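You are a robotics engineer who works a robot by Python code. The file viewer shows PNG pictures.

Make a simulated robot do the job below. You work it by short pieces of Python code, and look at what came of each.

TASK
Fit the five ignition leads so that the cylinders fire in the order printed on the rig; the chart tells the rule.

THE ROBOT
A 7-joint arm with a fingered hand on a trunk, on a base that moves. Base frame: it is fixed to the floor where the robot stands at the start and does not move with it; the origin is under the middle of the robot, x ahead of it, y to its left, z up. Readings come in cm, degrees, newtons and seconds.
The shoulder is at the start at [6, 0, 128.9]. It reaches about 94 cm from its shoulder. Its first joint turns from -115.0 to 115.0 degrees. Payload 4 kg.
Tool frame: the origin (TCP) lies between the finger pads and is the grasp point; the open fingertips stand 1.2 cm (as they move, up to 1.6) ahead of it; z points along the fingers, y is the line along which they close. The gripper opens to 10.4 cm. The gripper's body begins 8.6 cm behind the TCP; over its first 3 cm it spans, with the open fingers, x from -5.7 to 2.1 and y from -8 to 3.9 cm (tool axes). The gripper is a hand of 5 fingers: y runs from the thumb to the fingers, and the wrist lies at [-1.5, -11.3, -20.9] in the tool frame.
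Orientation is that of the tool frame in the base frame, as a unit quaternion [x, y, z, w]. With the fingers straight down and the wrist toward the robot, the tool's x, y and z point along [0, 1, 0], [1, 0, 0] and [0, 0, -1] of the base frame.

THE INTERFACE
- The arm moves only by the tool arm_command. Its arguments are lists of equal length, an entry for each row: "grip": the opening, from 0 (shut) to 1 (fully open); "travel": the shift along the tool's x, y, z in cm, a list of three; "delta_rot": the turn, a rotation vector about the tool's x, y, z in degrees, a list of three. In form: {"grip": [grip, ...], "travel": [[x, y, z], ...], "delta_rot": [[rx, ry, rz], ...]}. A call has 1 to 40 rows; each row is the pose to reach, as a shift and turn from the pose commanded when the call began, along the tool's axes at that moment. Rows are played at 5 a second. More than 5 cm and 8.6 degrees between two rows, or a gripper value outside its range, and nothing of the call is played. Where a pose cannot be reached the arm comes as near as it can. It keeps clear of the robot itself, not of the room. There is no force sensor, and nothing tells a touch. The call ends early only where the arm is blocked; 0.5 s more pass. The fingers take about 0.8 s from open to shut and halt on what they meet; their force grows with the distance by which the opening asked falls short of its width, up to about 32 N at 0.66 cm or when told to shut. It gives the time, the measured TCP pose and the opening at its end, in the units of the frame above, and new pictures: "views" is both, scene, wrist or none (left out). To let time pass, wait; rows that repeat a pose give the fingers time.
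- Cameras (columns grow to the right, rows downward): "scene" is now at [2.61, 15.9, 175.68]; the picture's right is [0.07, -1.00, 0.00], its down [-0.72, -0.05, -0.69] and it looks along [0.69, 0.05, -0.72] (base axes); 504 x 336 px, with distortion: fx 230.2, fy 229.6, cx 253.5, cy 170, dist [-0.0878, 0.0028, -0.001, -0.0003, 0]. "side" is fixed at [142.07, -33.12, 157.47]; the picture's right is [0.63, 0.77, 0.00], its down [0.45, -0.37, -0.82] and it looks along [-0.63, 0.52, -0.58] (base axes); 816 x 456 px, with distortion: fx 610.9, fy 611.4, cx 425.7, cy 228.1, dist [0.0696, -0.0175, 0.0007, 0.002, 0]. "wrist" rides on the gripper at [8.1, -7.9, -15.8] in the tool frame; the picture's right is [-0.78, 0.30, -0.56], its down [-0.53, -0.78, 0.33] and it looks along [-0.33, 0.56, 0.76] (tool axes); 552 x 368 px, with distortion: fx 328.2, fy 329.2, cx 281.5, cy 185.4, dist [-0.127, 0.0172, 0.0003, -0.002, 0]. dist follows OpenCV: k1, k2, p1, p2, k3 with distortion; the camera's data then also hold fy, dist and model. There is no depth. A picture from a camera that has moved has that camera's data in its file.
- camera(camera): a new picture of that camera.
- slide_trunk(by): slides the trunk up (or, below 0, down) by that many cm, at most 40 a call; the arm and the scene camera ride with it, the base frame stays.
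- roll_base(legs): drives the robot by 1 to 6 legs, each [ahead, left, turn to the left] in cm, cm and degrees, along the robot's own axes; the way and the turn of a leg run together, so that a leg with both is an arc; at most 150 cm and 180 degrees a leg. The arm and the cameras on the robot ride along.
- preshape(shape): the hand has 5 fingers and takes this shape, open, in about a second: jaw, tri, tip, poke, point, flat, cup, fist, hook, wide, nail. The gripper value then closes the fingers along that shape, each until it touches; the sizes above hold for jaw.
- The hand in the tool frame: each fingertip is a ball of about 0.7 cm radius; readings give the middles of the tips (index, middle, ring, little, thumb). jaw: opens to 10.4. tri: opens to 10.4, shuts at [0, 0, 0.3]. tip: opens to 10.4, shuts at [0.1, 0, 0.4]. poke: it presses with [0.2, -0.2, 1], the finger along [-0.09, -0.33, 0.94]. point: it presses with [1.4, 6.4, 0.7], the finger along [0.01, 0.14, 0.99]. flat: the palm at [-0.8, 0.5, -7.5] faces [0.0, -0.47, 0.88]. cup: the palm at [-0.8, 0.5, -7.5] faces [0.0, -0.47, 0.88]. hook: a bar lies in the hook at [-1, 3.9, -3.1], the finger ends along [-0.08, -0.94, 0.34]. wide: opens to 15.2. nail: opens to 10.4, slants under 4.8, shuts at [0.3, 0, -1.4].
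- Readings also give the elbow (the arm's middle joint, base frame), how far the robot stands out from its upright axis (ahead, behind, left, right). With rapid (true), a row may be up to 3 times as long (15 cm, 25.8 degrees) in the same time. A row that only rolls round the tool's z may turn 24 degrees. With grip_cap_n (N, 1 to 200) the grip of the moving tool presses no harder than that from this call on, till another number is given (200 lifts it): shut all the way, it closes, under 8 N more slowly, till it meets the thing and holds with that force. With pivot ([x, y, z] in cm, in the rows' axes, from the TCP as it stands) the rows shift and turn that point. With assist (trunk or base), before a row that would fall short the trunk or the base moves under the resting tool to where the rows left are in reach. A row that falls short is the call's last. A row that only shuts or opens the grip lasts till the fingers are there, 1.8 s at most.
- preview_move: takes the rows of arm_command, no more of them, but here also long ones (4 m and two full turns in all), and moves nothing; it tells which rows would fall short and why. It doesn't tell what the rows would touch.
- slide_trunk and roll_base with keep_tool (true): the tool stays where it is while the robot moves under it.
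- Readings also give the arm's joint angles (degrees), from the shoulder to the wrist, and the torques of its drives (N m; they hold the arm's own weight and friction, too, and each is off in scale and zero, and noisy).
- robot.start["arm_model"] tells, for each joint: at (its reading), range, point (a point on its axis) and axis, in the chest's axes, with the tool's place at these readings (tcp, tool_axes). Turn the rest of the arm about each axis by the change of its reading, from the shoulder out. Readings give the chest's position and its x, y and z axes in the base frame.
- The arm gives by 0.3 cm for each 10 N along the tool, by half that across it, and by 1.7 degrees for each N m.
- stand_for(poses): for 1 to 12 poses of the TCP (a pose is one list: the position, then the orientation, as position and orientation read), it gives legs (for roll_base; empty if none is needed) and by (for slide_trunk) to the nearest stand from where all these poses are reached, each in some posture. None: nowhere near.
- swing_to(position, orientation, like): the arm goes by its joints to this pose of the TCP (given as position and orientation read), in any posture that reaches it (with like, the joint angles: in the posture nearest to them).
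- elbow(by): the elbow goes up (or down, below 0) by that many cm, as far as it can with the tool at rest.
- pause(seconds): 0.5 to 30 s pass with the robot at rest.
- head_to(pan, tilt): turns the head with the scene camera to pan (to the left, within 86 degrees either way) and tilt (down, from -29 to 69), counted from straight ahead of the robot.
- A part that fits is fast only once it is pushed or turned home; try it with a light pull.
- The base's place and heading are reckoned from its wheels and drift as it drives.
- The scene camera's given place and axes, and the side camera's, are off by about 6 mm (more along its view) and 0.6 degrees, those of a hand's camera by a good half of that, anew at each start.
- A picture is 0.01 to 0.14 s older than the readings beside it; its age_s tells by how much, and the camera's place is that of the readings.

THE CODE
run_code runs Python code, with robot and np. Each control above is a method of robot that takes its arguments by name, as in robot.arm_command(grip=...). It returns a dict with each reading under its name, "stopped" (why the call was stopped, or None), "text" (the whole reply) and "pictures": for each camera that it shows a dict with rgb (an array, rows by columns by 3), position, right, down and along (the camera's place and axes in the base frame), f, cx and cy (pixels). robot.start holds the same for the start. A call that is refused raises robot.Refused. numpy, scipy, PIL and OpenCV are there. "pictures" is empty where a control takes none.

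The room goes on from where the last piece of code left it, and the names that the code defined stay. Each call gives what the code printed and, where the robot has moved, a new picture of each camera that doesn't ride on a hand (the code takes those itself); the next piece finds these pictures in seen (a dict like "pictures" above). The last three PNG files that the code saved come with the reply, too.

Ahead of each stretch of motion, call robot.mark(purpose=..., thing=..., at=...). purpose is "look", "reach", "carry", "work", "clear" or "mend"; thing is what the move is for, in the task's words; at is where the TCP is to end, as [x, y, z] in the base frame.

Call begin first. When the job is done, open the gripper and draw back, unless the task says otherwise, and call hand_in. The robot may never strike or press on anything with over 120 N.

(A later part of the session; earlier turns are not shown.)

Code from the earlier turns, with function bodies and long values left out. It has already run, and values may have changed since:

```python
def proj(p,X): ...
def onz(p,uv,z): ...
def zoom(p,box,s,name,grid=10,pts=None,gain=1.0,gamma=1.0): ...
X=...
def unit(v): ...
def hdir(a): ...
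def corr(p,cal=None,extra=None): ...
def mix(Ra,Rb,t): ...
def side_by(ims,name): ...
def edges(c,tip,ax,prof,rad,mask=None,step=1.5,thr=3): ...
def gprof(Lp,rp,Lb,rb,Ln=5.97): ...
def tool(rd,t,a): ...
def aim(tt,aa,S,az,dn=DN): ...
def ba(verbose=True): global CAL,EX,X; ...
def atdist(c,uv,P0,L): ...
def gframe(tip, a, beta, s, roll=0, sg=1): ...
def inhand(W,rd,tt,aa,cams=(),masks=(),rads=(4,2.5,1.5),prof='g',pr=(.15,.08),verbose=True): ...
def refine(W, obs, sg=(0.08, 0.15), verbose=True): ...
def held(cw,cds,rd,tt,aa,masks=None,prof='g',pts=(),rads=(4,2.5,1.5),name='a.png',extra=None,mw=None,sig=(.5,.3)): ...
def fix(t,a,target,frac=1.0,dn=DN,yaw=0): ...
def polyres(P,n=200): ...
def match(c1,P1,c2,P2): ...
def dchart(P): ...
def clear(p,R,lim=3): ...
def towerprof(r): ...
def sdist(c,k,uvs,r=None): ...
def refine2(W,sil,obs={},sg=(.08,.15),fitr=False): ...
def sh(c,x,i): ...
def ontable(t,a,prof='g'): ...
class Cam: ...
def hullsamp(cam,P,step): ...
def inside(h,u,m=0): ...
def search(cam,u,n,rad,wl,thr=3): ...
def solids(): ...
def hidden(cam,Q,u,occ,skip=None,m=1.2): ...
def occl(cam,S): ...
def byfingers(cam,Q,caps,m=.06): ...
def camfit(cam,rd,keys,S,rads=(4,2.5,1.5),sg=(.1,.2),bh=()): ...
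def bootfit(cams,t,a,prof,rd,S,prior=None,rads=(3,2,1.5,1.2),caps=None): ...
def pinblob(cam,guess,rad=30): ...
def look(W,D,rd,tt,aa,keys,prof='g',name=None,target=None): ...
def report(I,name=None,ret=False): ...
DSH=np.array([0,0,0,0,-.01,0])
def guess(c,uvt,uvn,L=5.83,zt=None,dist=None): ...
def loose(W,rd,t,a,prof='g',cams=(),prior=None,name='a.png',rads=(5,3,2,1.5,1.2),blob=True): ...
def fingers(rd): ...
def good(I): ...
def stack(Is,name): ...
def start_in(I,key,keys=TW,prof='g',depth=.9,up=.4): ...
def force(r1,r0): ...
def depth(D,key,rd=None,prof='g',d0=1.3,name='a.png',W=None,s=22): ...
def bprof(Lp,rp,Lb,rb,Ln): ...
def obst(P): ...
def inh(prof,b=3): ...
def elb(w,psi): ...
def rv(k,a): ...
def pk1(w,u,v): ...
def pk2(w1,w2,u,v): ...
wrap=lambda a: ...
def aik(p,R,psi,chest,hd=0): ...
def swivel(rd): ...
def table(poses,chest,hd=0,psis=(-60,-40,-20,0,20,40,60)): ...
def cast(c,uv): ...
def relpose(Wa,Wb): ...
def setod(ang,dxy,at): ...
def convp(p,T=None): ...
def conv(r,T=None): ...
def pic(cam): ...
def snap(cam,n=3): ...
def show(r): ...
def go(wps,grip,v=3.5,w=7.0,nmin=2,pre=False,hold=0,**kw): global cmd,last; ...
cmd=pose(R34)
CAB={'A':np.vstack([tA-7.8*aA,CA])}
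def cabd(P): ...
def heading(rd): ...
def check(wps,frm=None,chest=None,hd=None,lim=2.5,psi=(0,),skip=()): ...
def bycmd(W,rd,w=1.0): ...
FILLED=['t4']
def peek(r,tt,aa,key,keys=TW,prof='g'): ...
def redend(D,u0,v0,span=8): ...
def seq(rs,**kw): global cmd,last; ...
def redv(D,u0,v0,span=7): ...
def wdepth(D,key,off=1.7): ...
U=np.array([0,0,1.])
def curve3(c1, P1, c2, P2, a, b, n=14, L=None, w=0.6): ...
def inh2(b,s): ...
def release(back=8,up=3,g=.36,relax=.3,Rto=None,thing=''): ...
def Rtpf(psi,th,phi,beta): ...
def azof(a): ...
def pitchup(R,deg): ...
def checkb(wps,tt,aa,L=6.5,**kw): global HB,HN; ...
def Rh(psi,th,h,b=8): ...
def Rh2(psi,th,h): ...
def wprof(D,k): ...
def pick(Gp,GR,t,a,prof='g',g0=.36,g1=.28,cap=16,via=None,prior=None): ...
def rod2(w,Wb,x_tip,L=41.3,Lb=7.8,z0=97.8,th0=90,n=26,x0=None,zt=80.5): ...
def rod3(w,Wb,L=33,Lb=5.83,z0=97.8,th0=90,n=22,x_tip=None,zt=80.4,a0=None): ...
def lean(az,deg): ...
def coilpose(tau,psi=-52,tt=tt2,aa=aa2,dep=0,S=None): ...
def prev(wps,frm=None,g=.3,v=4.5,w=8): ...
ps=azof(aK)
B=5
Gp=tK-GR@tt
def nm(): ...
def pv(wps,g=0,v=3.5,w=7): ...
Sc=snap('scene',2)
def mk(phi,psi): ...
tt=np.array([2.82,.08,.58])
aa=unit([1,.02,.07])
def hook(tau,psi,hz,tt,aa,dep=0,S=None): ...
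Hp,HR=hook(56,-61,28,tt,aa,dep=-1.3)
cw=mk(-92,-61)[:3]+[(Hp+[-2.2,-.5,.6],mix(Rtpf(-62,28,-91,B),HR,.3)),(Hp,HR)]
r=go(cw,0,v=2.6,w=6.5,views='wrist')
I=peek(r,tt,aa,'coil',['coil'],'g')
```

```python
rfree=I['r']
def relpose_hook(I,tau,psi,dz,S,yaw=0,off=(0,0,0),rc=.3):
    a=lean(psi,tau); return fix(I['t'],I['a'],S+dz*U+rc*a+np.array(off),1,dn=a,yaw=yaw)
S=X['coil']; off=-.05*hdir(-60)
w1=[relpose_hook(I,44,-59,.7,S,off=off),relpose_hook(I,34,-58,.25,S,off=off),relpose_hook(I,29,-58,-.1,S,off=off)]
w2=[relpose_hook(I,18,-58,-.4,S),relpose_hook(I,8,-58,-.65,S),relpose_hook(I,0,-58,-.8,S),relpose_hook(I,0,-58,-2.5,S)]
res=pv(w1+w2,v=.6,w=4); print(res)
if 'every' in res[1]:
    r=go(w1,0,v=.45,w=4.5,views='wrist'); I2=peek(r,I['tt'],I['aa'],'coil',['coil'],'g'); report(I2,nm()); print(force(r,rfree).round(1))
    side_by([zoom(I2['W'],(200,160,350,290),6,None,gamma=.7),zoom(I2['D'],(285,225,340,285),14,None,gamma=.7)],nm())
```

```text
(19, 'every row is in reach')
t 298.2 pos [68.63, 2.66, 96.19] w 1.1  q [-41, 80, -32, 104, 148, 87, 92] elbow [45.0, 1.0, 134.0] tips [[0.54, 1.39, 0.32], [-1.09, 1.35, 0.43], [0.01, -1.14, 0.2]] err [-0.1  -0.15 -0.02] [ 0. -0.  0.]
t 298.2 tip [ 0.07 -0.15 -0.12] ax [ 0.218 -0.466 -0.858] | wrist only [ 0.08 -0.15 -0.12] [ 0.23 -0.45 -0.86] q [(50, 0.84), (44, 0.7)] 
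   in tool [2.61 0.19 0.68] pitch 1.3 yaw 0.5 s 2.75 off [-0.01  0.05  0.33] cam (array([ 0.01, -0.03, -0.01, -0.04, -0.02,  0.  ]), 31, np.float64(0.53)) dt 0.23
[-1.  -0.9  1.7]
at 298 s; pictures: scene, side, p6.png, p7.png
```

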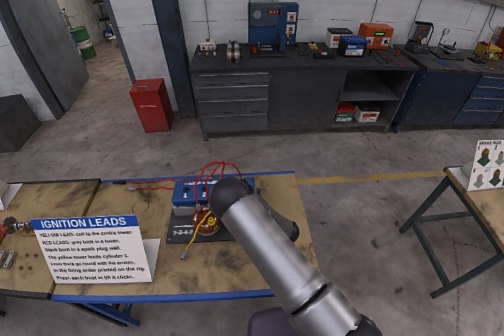

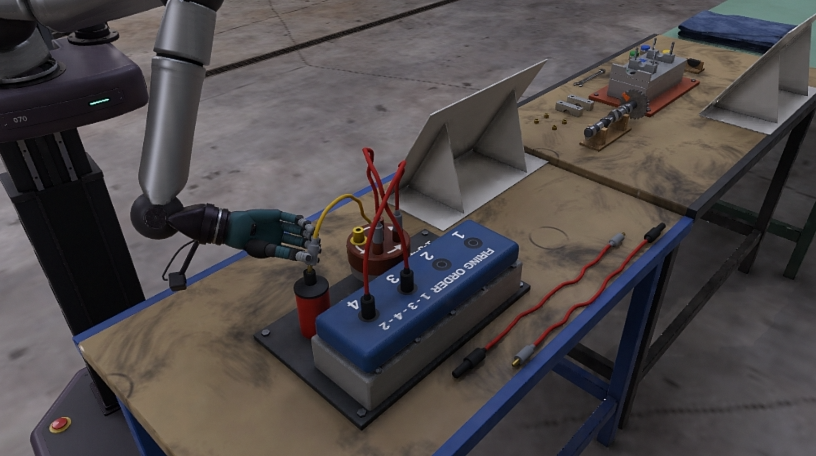

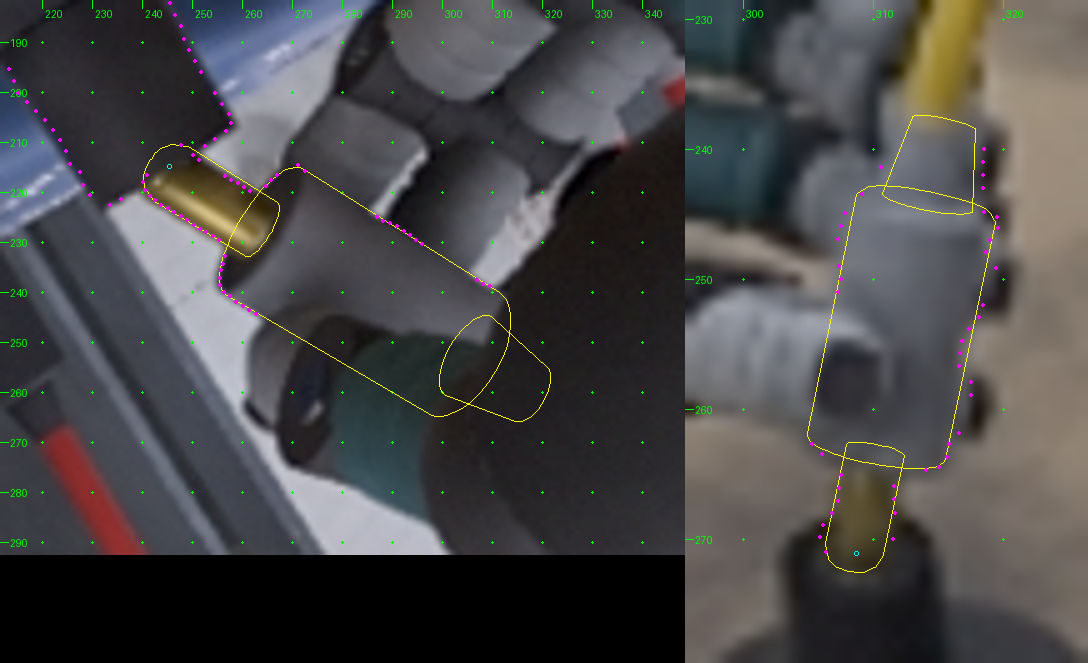

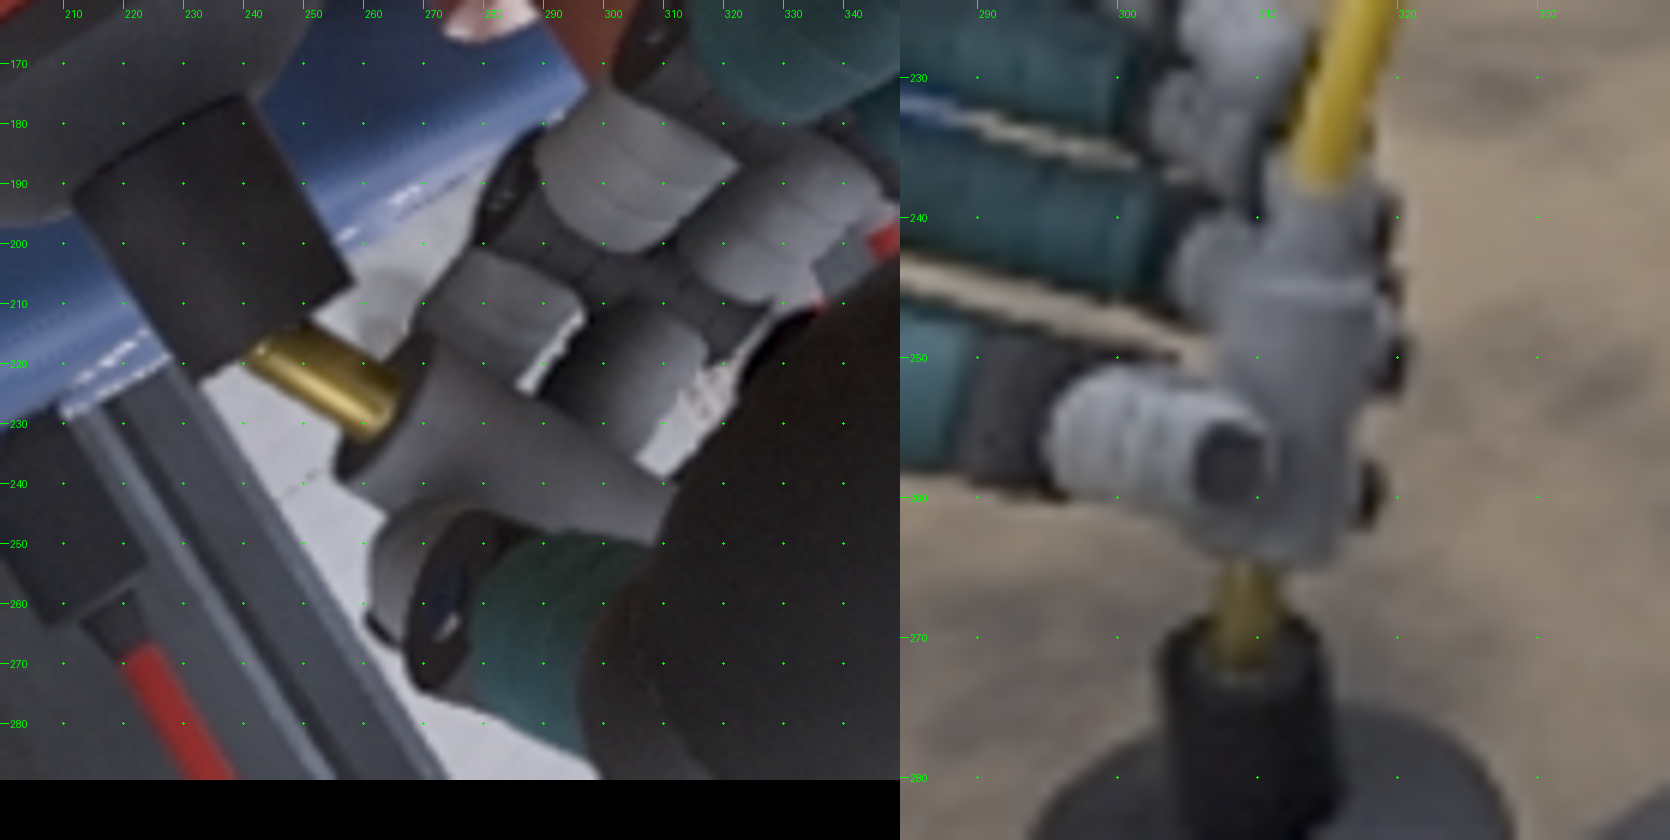

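```python
w2=[relpose_hook(I2,19,-64,.02,S),relpose_hook(I2,9,-64,-.15,S),relpose_hook(I2,1,-64,-.42,S)]
r=go(w2,0,v=.45,w=4.5,views='wrist'); I3=peek(r,I2['tt'],I2['aa'],'coil',['coil'],'g'); report(I3,nm()); print(force(r,rfree).round(1),r['fingertips'])
side_by([zoom(I3['W'],(200,160,350,290),6,None,gamma=.7),zoom(I3['D'],(285,225,340,285),14,None,gamma=.7)],nm())
```

```text
t 300.6 pos [69.3, 1.72, 95.88] w 1.11  q [-20, 85, -16, 94, 134, 98, 102] elbow [52.0, -10.0, 132.0] tips [[0.47, 1.27, 0.37], [-1.09, 1.35, 0.43], [-0.13, -1.25, 0.25]] err [ 0.06 -0.   -0.01] [-0.1 -0.1  0.1]
t 300.6 tip [ 0.05  0.08 -0.78] ax [ 0.04   0.006 -0.999] | wrist only [-0.08 -0.1  -0.84] [ 0.03 -0.   -1.  ] q [(35, 0.89), (34, 0.79)] 
   in tool [2.69 0.2  0.65] pitch 3.5 yaw 0.8 s 2.93 off [-0.01  0.13  0.14] cam (array([ 0.02, -0.05,  0.01, -0.07, -0.03,  0.  ]), 26, np.float64(0.13)) dt 0.25
[-1.3 -2.7  2. ] [[0.47, 1.27, 0.37], [-1.09, 1.35, 0.43], [-2.74, 1.02, 0.17], [-4.19, 0.93, -1.19], [-0.13, -1.25, 0.25]]
at 301 s; pictures: scene, side, p8.png, p9.png
```

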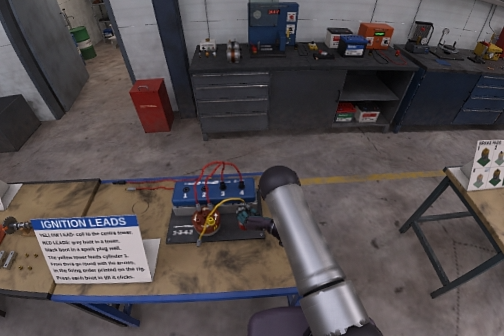

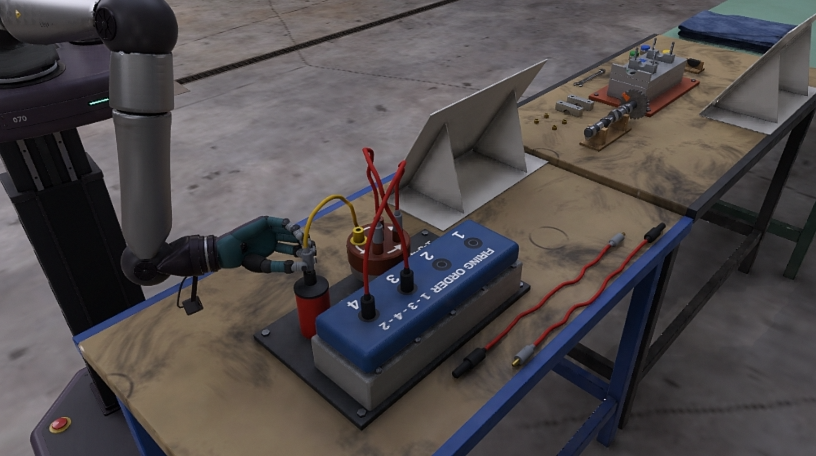

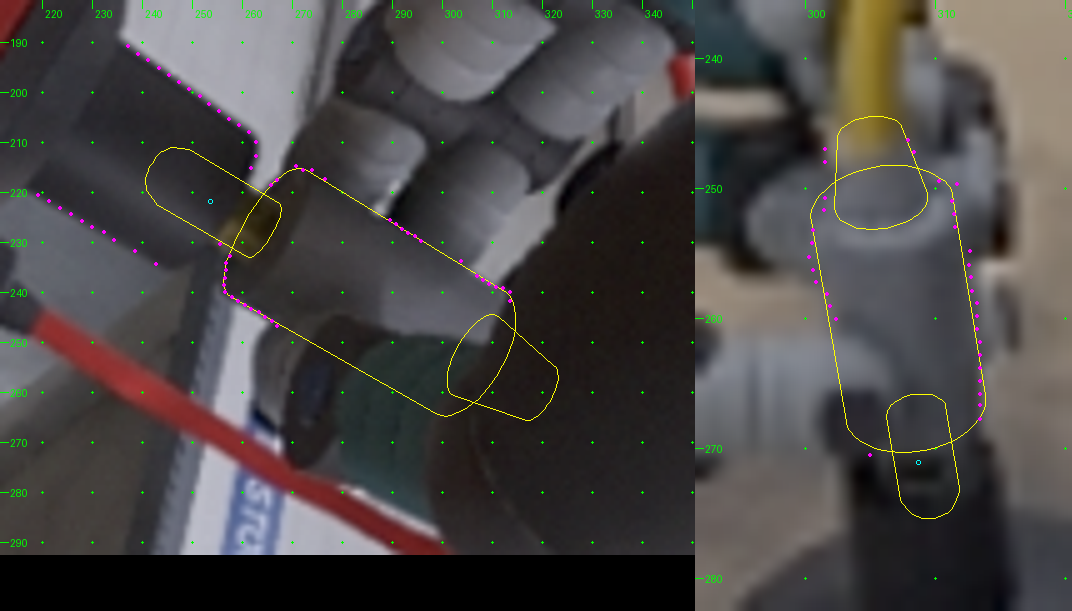

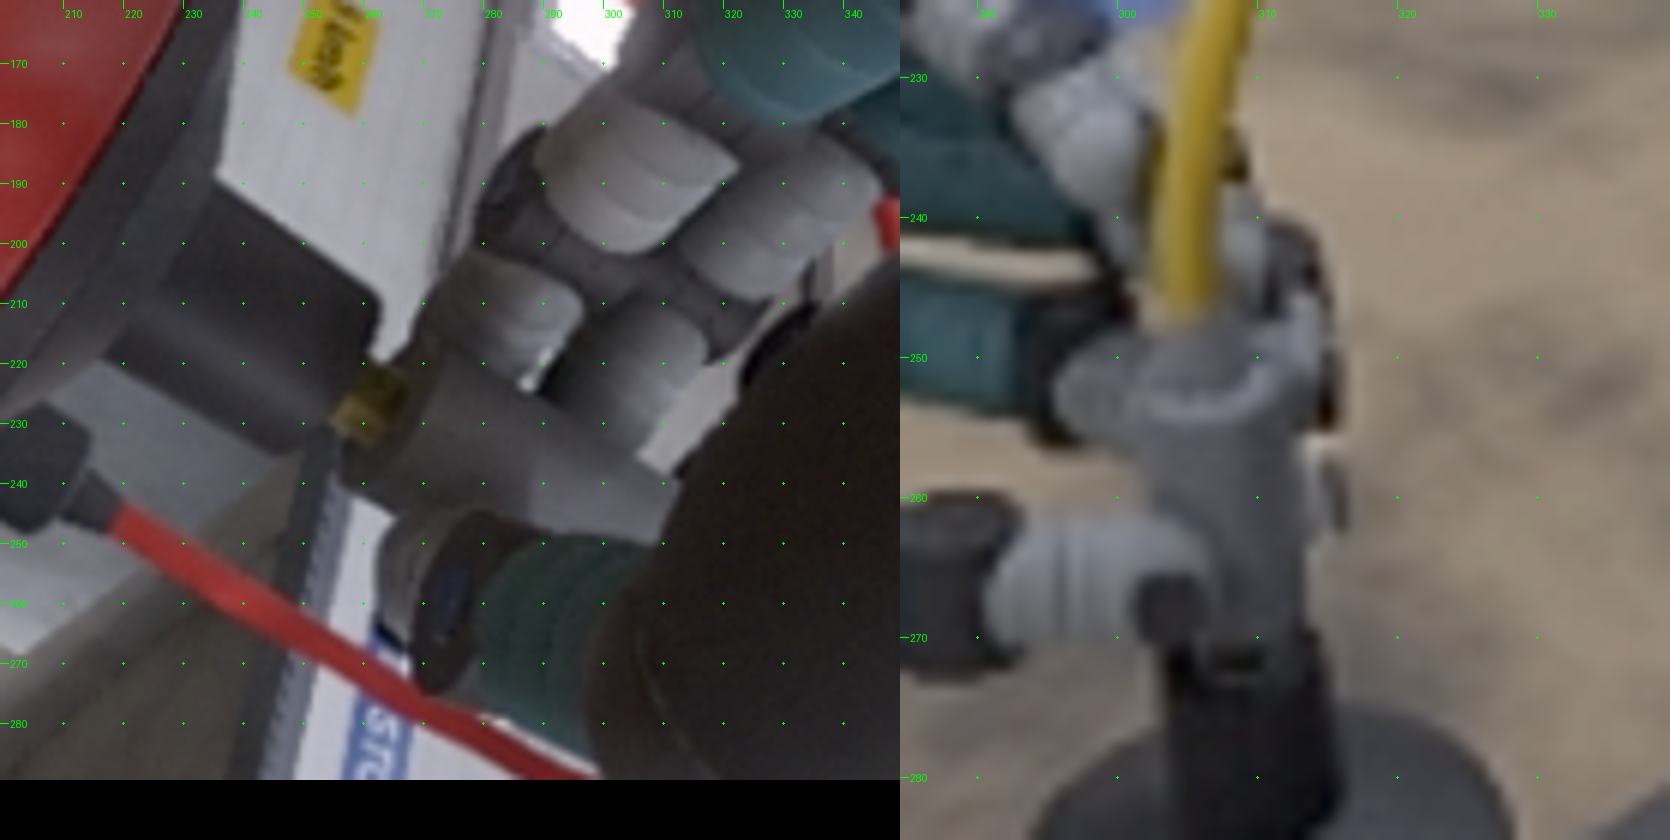

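```python
p,R=cmd
robot.mark(purpose='work',thing="press the yellow lead's boot home in the coil",at=(p-1.1*U).round(1).tolist())
r=go([(p+[0,0,-2.0],R)],0,v=.5,views='wrist',grip_cap_n=19)
print('F',force(r,rfree).round(1),force(r,I3['r']).round(1)); D=pic('side'); W=r['pictures']['wrist']
side_by([zoom(W,(200,160,350,290),6,None,gamma=.6),zoom(D,(285,230,340,290),14,None,gamma=.6)],nm())
```

```text
t 302.0 pos [69.28, 1.81, 95.04] w 0.98  q [-20, 87, -15, 91, 134, 99, 101] elbow [52.0, -10.0, 131.0] tips [[0.71, 1.32, 0.38], [-1.09, 1.35, 0.43], [-0.47, -1.22, 0.26]] err [0.04 0.09 1.15] [ 1.1 -0.9 -0. ]
F [-1.3 -2.1 21.5] [ 0.   0.6 19.6]
at 302 s; pictures: scene, side, p10.png
```

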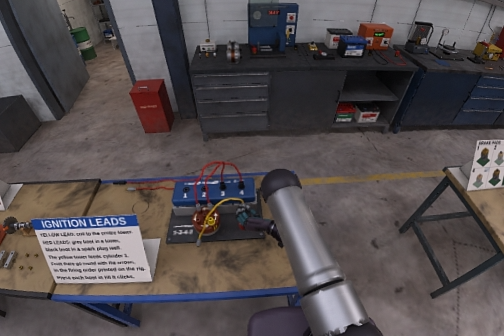

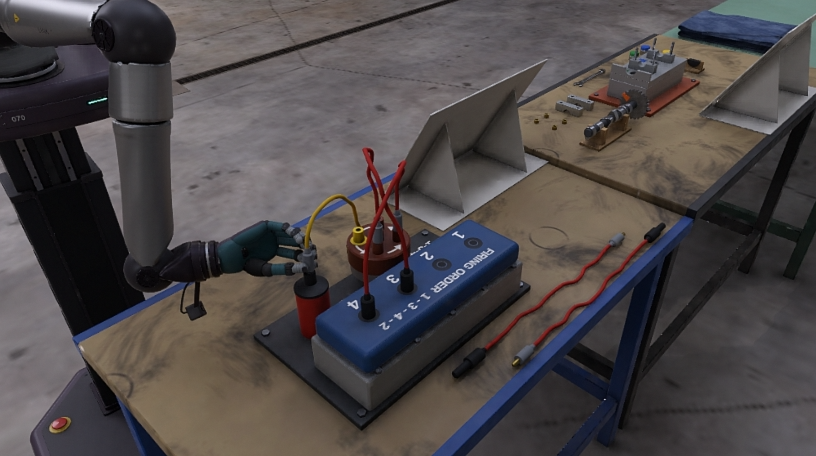

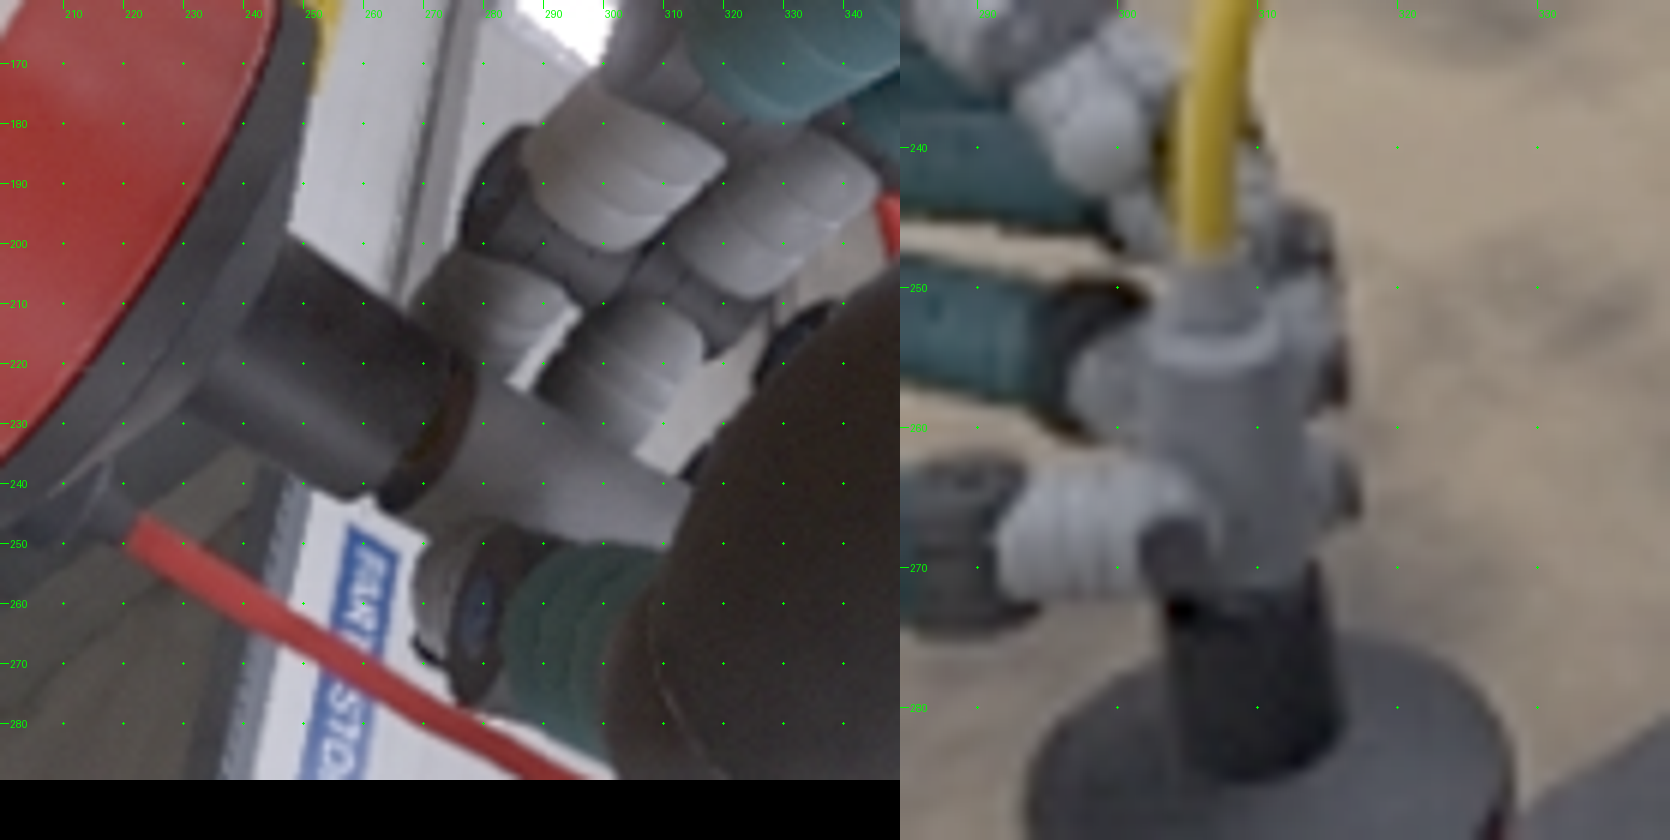

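```python
p,R=cmd
r=seq([(p+1.2*U,R,0),(p+1.2*U,R,.22),(p+1.9*U,R,.22),(p+2.4*U,R,.22),(p+2.4*U,R,.22),(p+2.4*U,R,0)],grip_cap_n=19,views='wrist')
r0=r; I4=peek(r,np.array([3.4,.1,.55]),I3['aa'],'coil',['coil'],'g'); report(I4,nm()); print(force(r,rfree).round(1),r['fingertips'])
```

```text
t 305.3 pos [69.3, 1.55, 96.25] w 0.98  q [-20, 84, -15, 94, 133, 98, 101] elbow [52.0, -10.0, 132.0] tips [[0.55, 1.43, 0.45], [-1.09, 1.54, 0.41], [0.04, -1.2, 0.29]] err [ 0.06 -0.17 -0.04] [-0.1 -0.1  0. ]
t 305.3 tip [ 0.   -0.08 -1.12] ax [ 0.008 -0.033 -0.999] | wrist only [-0.09 -0.23 -1.14] [-0.01 -0.06 -1.  ] q [(44, 0.95), (26, 0.81)] 
   in tool [3.4  0.31 0.51] pitch 0.9 yaw -0.3 s 3.52 off [-0.    0.19  0.09] cam (array([-0.05,  0.03, -0.  ,  0.05,  0.07,  0.  ]), 27, np.float64(0.12)) dt 0.33
[-0.8 -3.5 -0.1] [[0.55, 1.43, 0.45], [-1.09, 1.54, 0.41], [-2.87, 0.92, 0.09], [-4.3, 0.97, -1.21], [0.04, -1.2, 0.29]]
at 305 s; pictures: scene, side, p11.png
```

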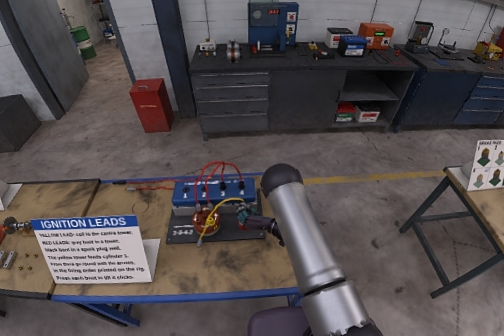

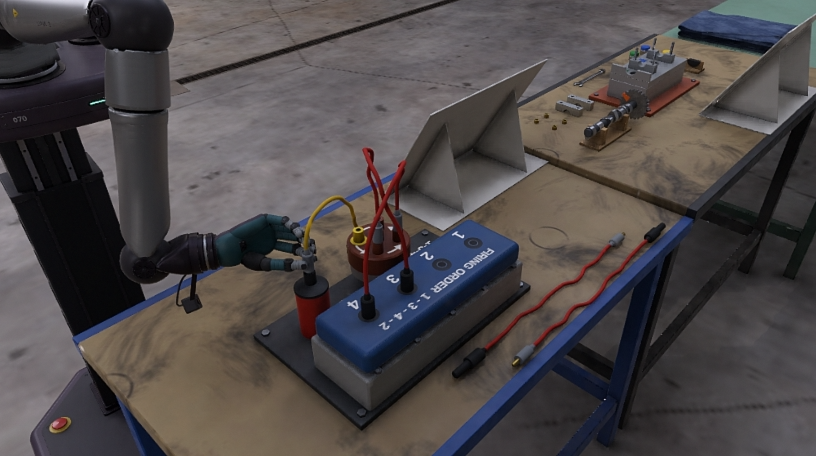

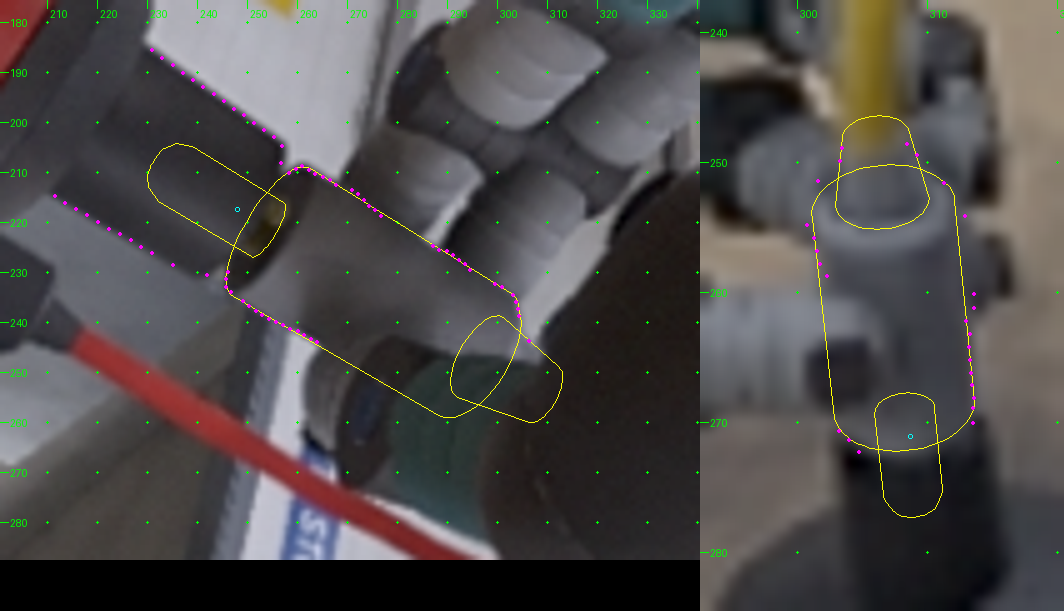

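```python
p,R=cmd
r=go([(p+[0,0,-1.9],R)],0,v=.5,views='wrist',grip_cap_n=21)
print('F',force(r,r0).round(1),r['fingertips']); D=pic('side'); W=r['pictures']['wrist']
side_by([zoom(W,(200,160,350,290),6,None,gamma=.6),zoom(D,(285,230,340,290),14,None,gamma=.6)],nm())
```

```text
t 307.1 pos [69.31, 1.74, 95.26] w 0.78  q [-19, 86, -15, 92, 134, 98, 101] elbow [52.0, -10.0, 131.0] tips [[0.52, 1.43, 0.4], [-1.07, 1.44, 0.51], [-0.57, -1.14, 0.37]] err [0.07 0.02 0.87] [ 0.8 -0.7  0. ]
F [-0.4  0.1 16.6] [[0.52, 1.43, 0.4], [-1.07, 1.44, 0.51], [-2.87, 0.92, 0.09], [-4.34, 0.91, -1.24], [-0.57, -1.14, 0.37]]
at 307 s; pictures: scene, side, p12.png
```

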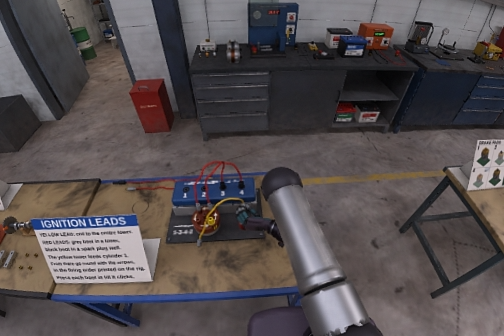

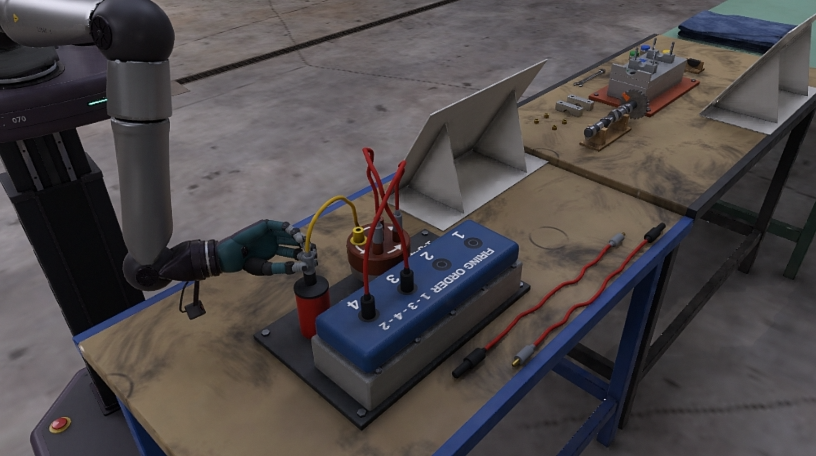

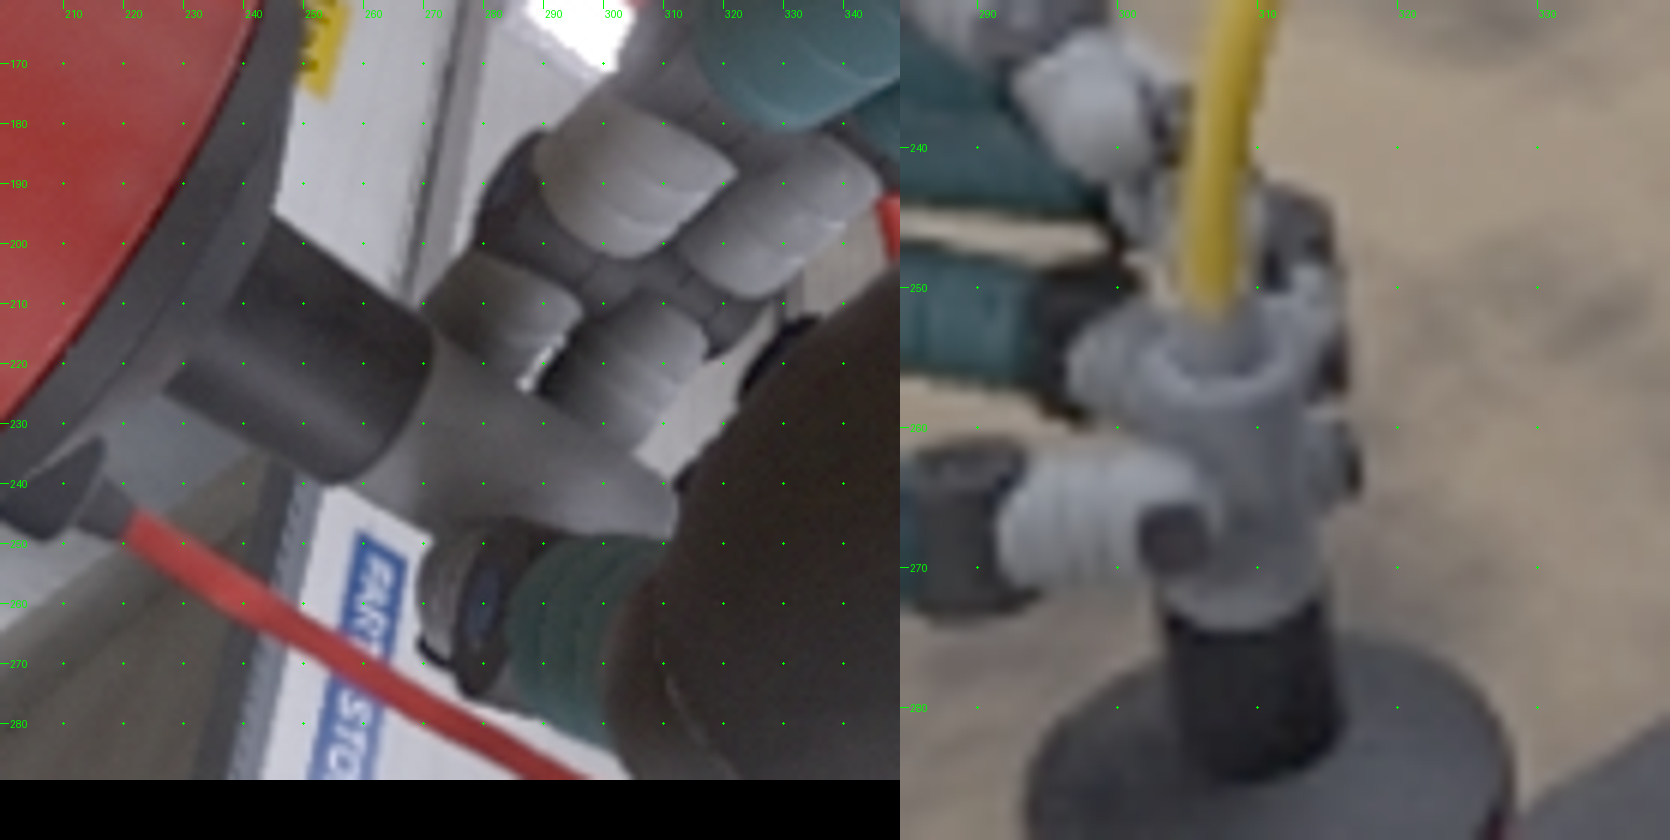

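```python
p,R=cmd
robot.mark(purpose='work',thing="light pull on the yellow lead's boot in the coil",at=(p+1.4*U).round(1).tolist())
r=go([(p+[0,0,1.65],R)],0,v=.6,views='wrist',grip_cap_n=12)
print('F',force(r,r0).round(1)); D=snap('side',2); W=r['pictures']['wrist']; Sc=snap('scene',3)
side_by([zoom(W,(200,160,350,290),6,None,gamma=.6),zoom(D,(285,230,340,290),14,None,gamma=.6)],nm())
side_by([zoom(D,(290,180,400,290),7,None),zoom(Sc,(170,185,270,275),10,None)],nm())
```

```text
t 308.7 pos [69.24, 1.72, 95.8] w 0.63  q [-20, 84, -16, 94, 134, 98, 101] elbow [52.0, -10.0, 132.0] tips [[0.6, 1.42, 0.57], [-1.07, 1.44, 0.51], [-0.1, -1.27, 0.33]] err [-0.   -0.   -0.24] [-0.3  0.  -0. ]
F [-0.6 -1.4 -7.1]
at 309 s; pictures: scene, side, p13.png, p14.png
```

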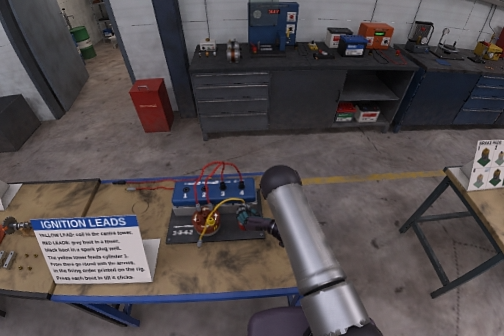

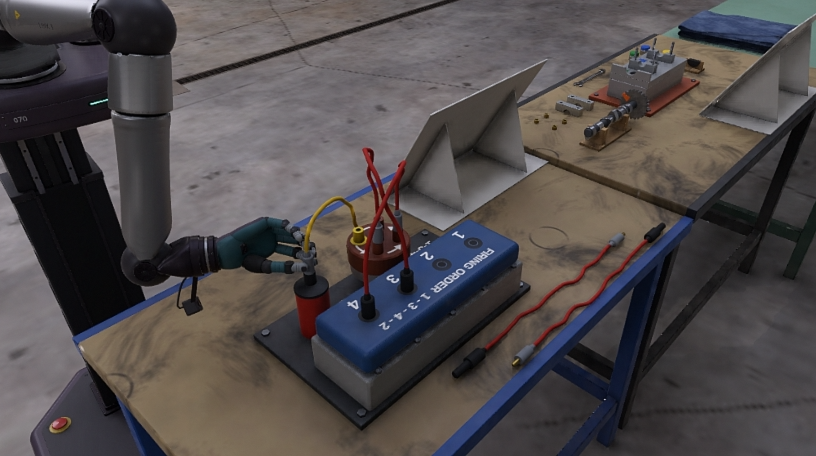

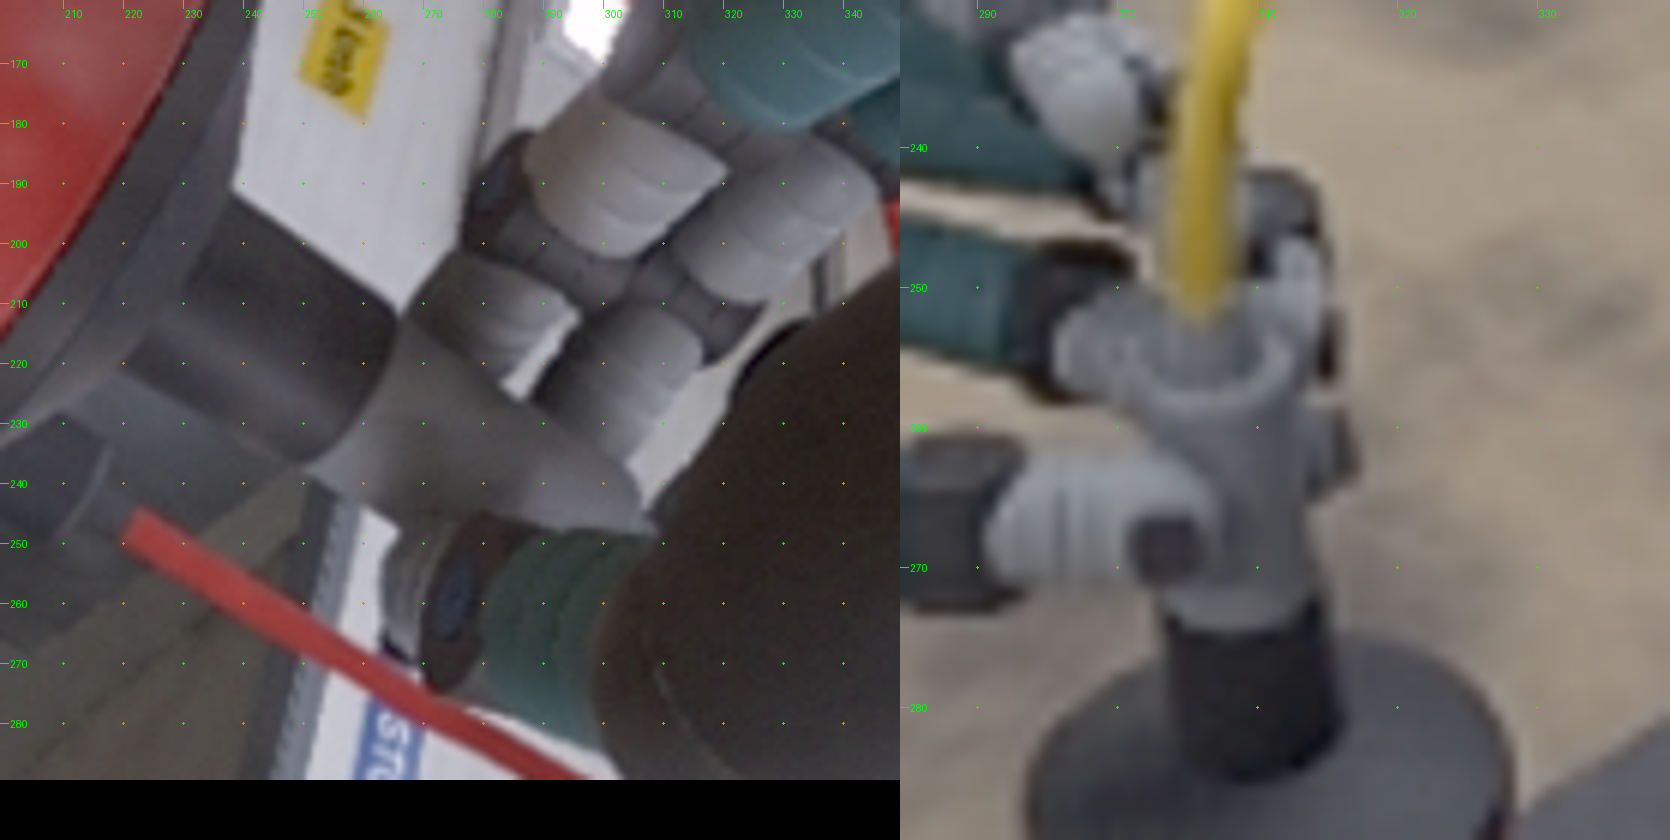

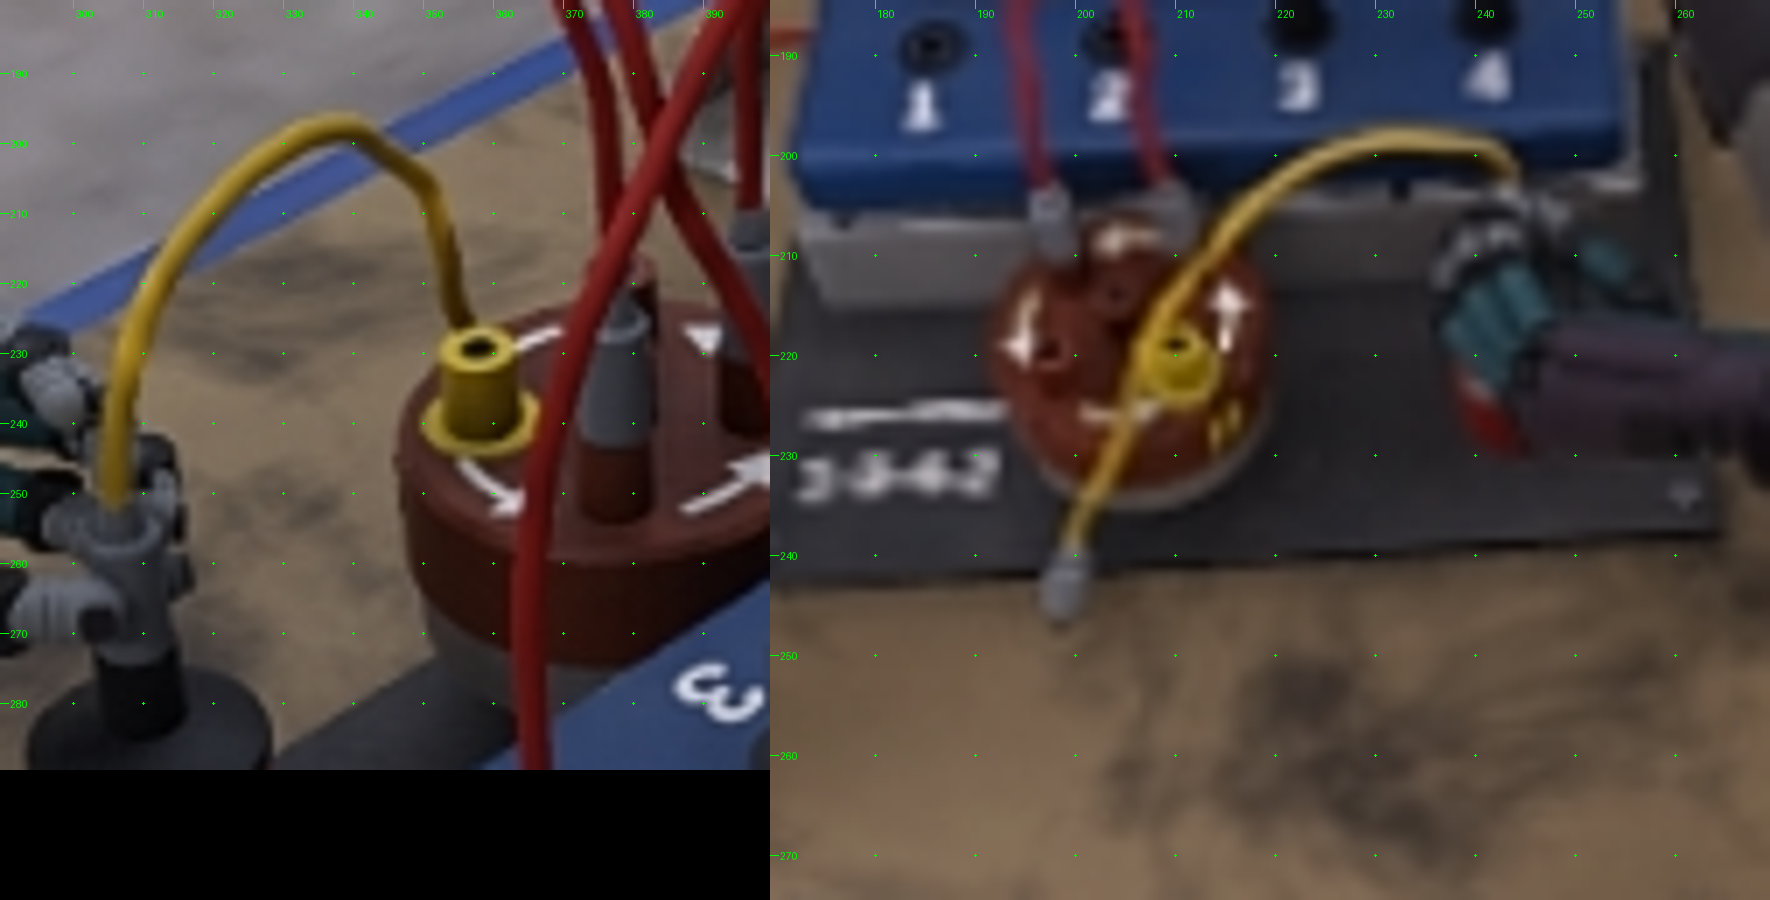

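```python
FILLED.append('coil')
W=snap('wrist',2); zoom(W,(0,0,552,368),2.5,nm(),grid=20); print(proj(corr(W),np.array([[57.5,20,80.5],[58.5,18,86]])))
```

```text
[[234.49653785 -72.82673518]
 [276.63296946 -23.17139004]]
at 309 s; pictures: p15.png
```

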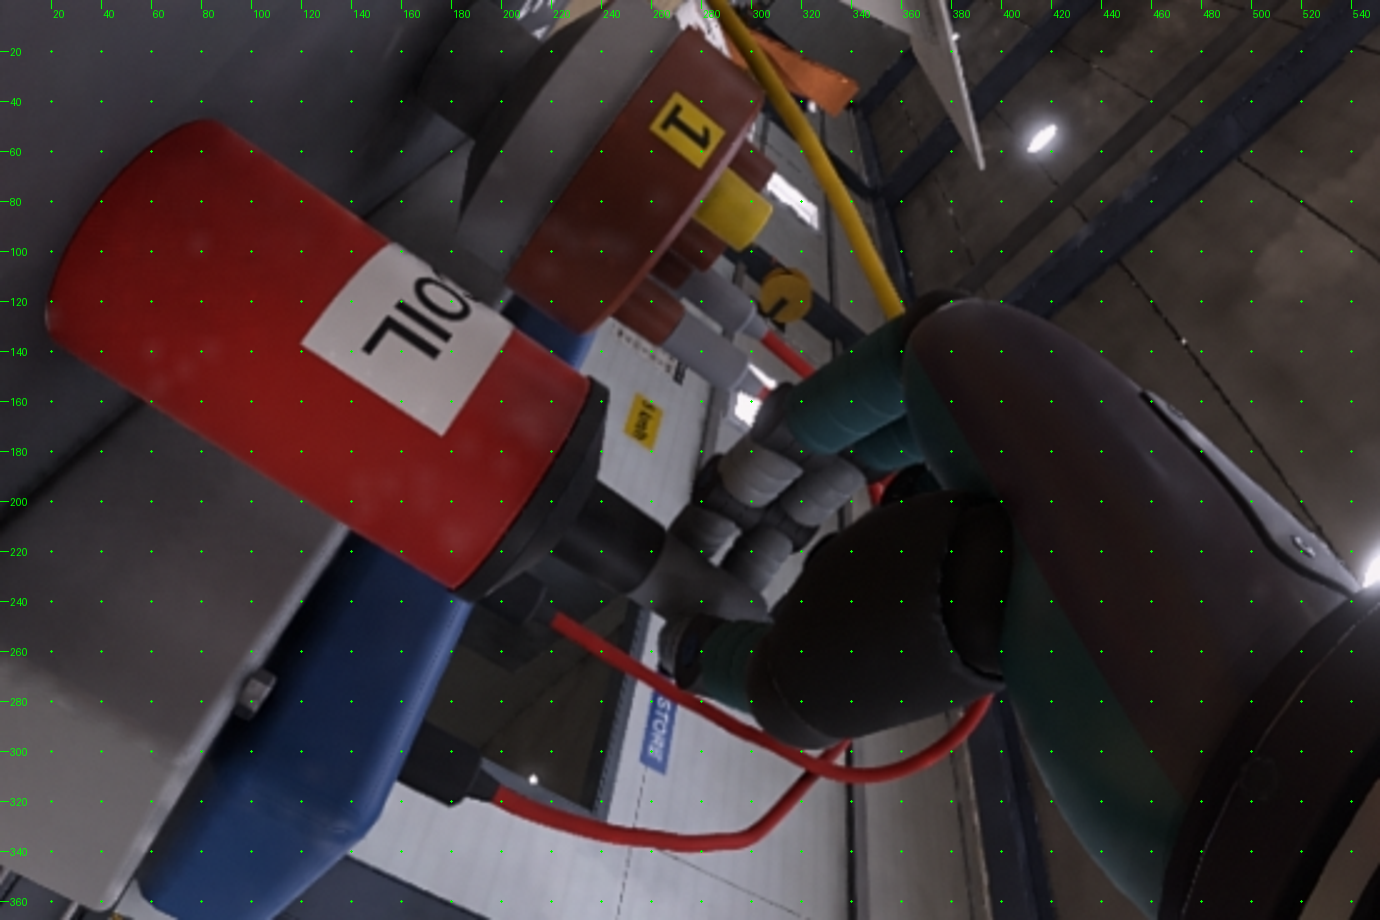

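```python
cS=corr(Sc); cD=corr(D,None,DSH)
best=None
for zt in (80.4,81.5,83,84.5):
    t0=onz(cS,np.array([198.3,247.]),zt); ns=atdist(cS,np.array([199.8,239.3]),t0,5.83); n0=max(ns,key=lambda x:x[2])
    C=curve3(cD,[(305.5,252),(306.5,237),(311,220),(320,207),(331,198.5),(338,197),(345,201),(351,208),(353,217),(356,227),proj(cD,n0).tolist()],cS,[(244,203.5),(242,199.5),(234,198),(226,199.5),(219,204),(212,212),(207,219),(204.5,228),(201,235),(199.8,239.3)],X['coil']+4.3*U,n0,n=13)
    print(zt,t0.round(1),n0.round(1),azof(t0-n0).round(0),np.degrees(np.arccos(-unit(t0-n0)[2])).round(0),C[-3:].round(1).tolist())
    if zt==80.4: CAB['Y']=C; tK,aK=t0,unit(t0-n0)
print(CAB['Y'].round(1))
```

```text
len 33.9 res 0.2
80.4 [57.7 21.2 80.4] [58.7 19.7 86. ] 124.0 18.0 [[59.6, 17.8, 91.1], [58.7, 18.9, 88.6], [58.7, 19.7, 86.0]]
len 32.8 res 0.17
81.5 [57.2 20.9 81.5] [58.2 19.4 87.1] 123.0 17.0 [[59.9, 17.5, 91.8], [58.7, 18.6, 89.6], [58.2, 19.4, 87.1]]
len 31.8 res 0.15
83 [56.6 20.5 83. ] [57.5 19.  88.6] 121.0 17.0 [[60.5, 17.1, 92.5], [59.1, 18.2, 90.5], [57.5, 19.0, 88.6]]
len 31.2 res 0.13
84.5 [55.9 20.  84.5] [56.7 18.6 90.1] 119.0 17.0 [[60.6, 16.9, 93.0], [59.0, 18.0, 91.3], [56.7, 18.6, 90.1]]
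[[ 69.6   2.1  98.2]
 [ 69.5   2.7 101. ]
 [ 68.6   4.4 103. ]
 [ 67.6   6.9 103.8]
 [ 66.4   9.4 103.6]
 [ 64.9  11.5 102.3]
 [ 63.5  13.2 100.6]
 [ 62.6  14.8  98.4]
 [ 61.8  16.   96. ]
 [ 60.8  16.8  93.5]
 [ 59.6  17.8  91.1]
 [ 58.7  18.9  88.6]
 [ 58.7  19.7  86. ]]
at 309 s; pictures: none, as the robot has not moved
```

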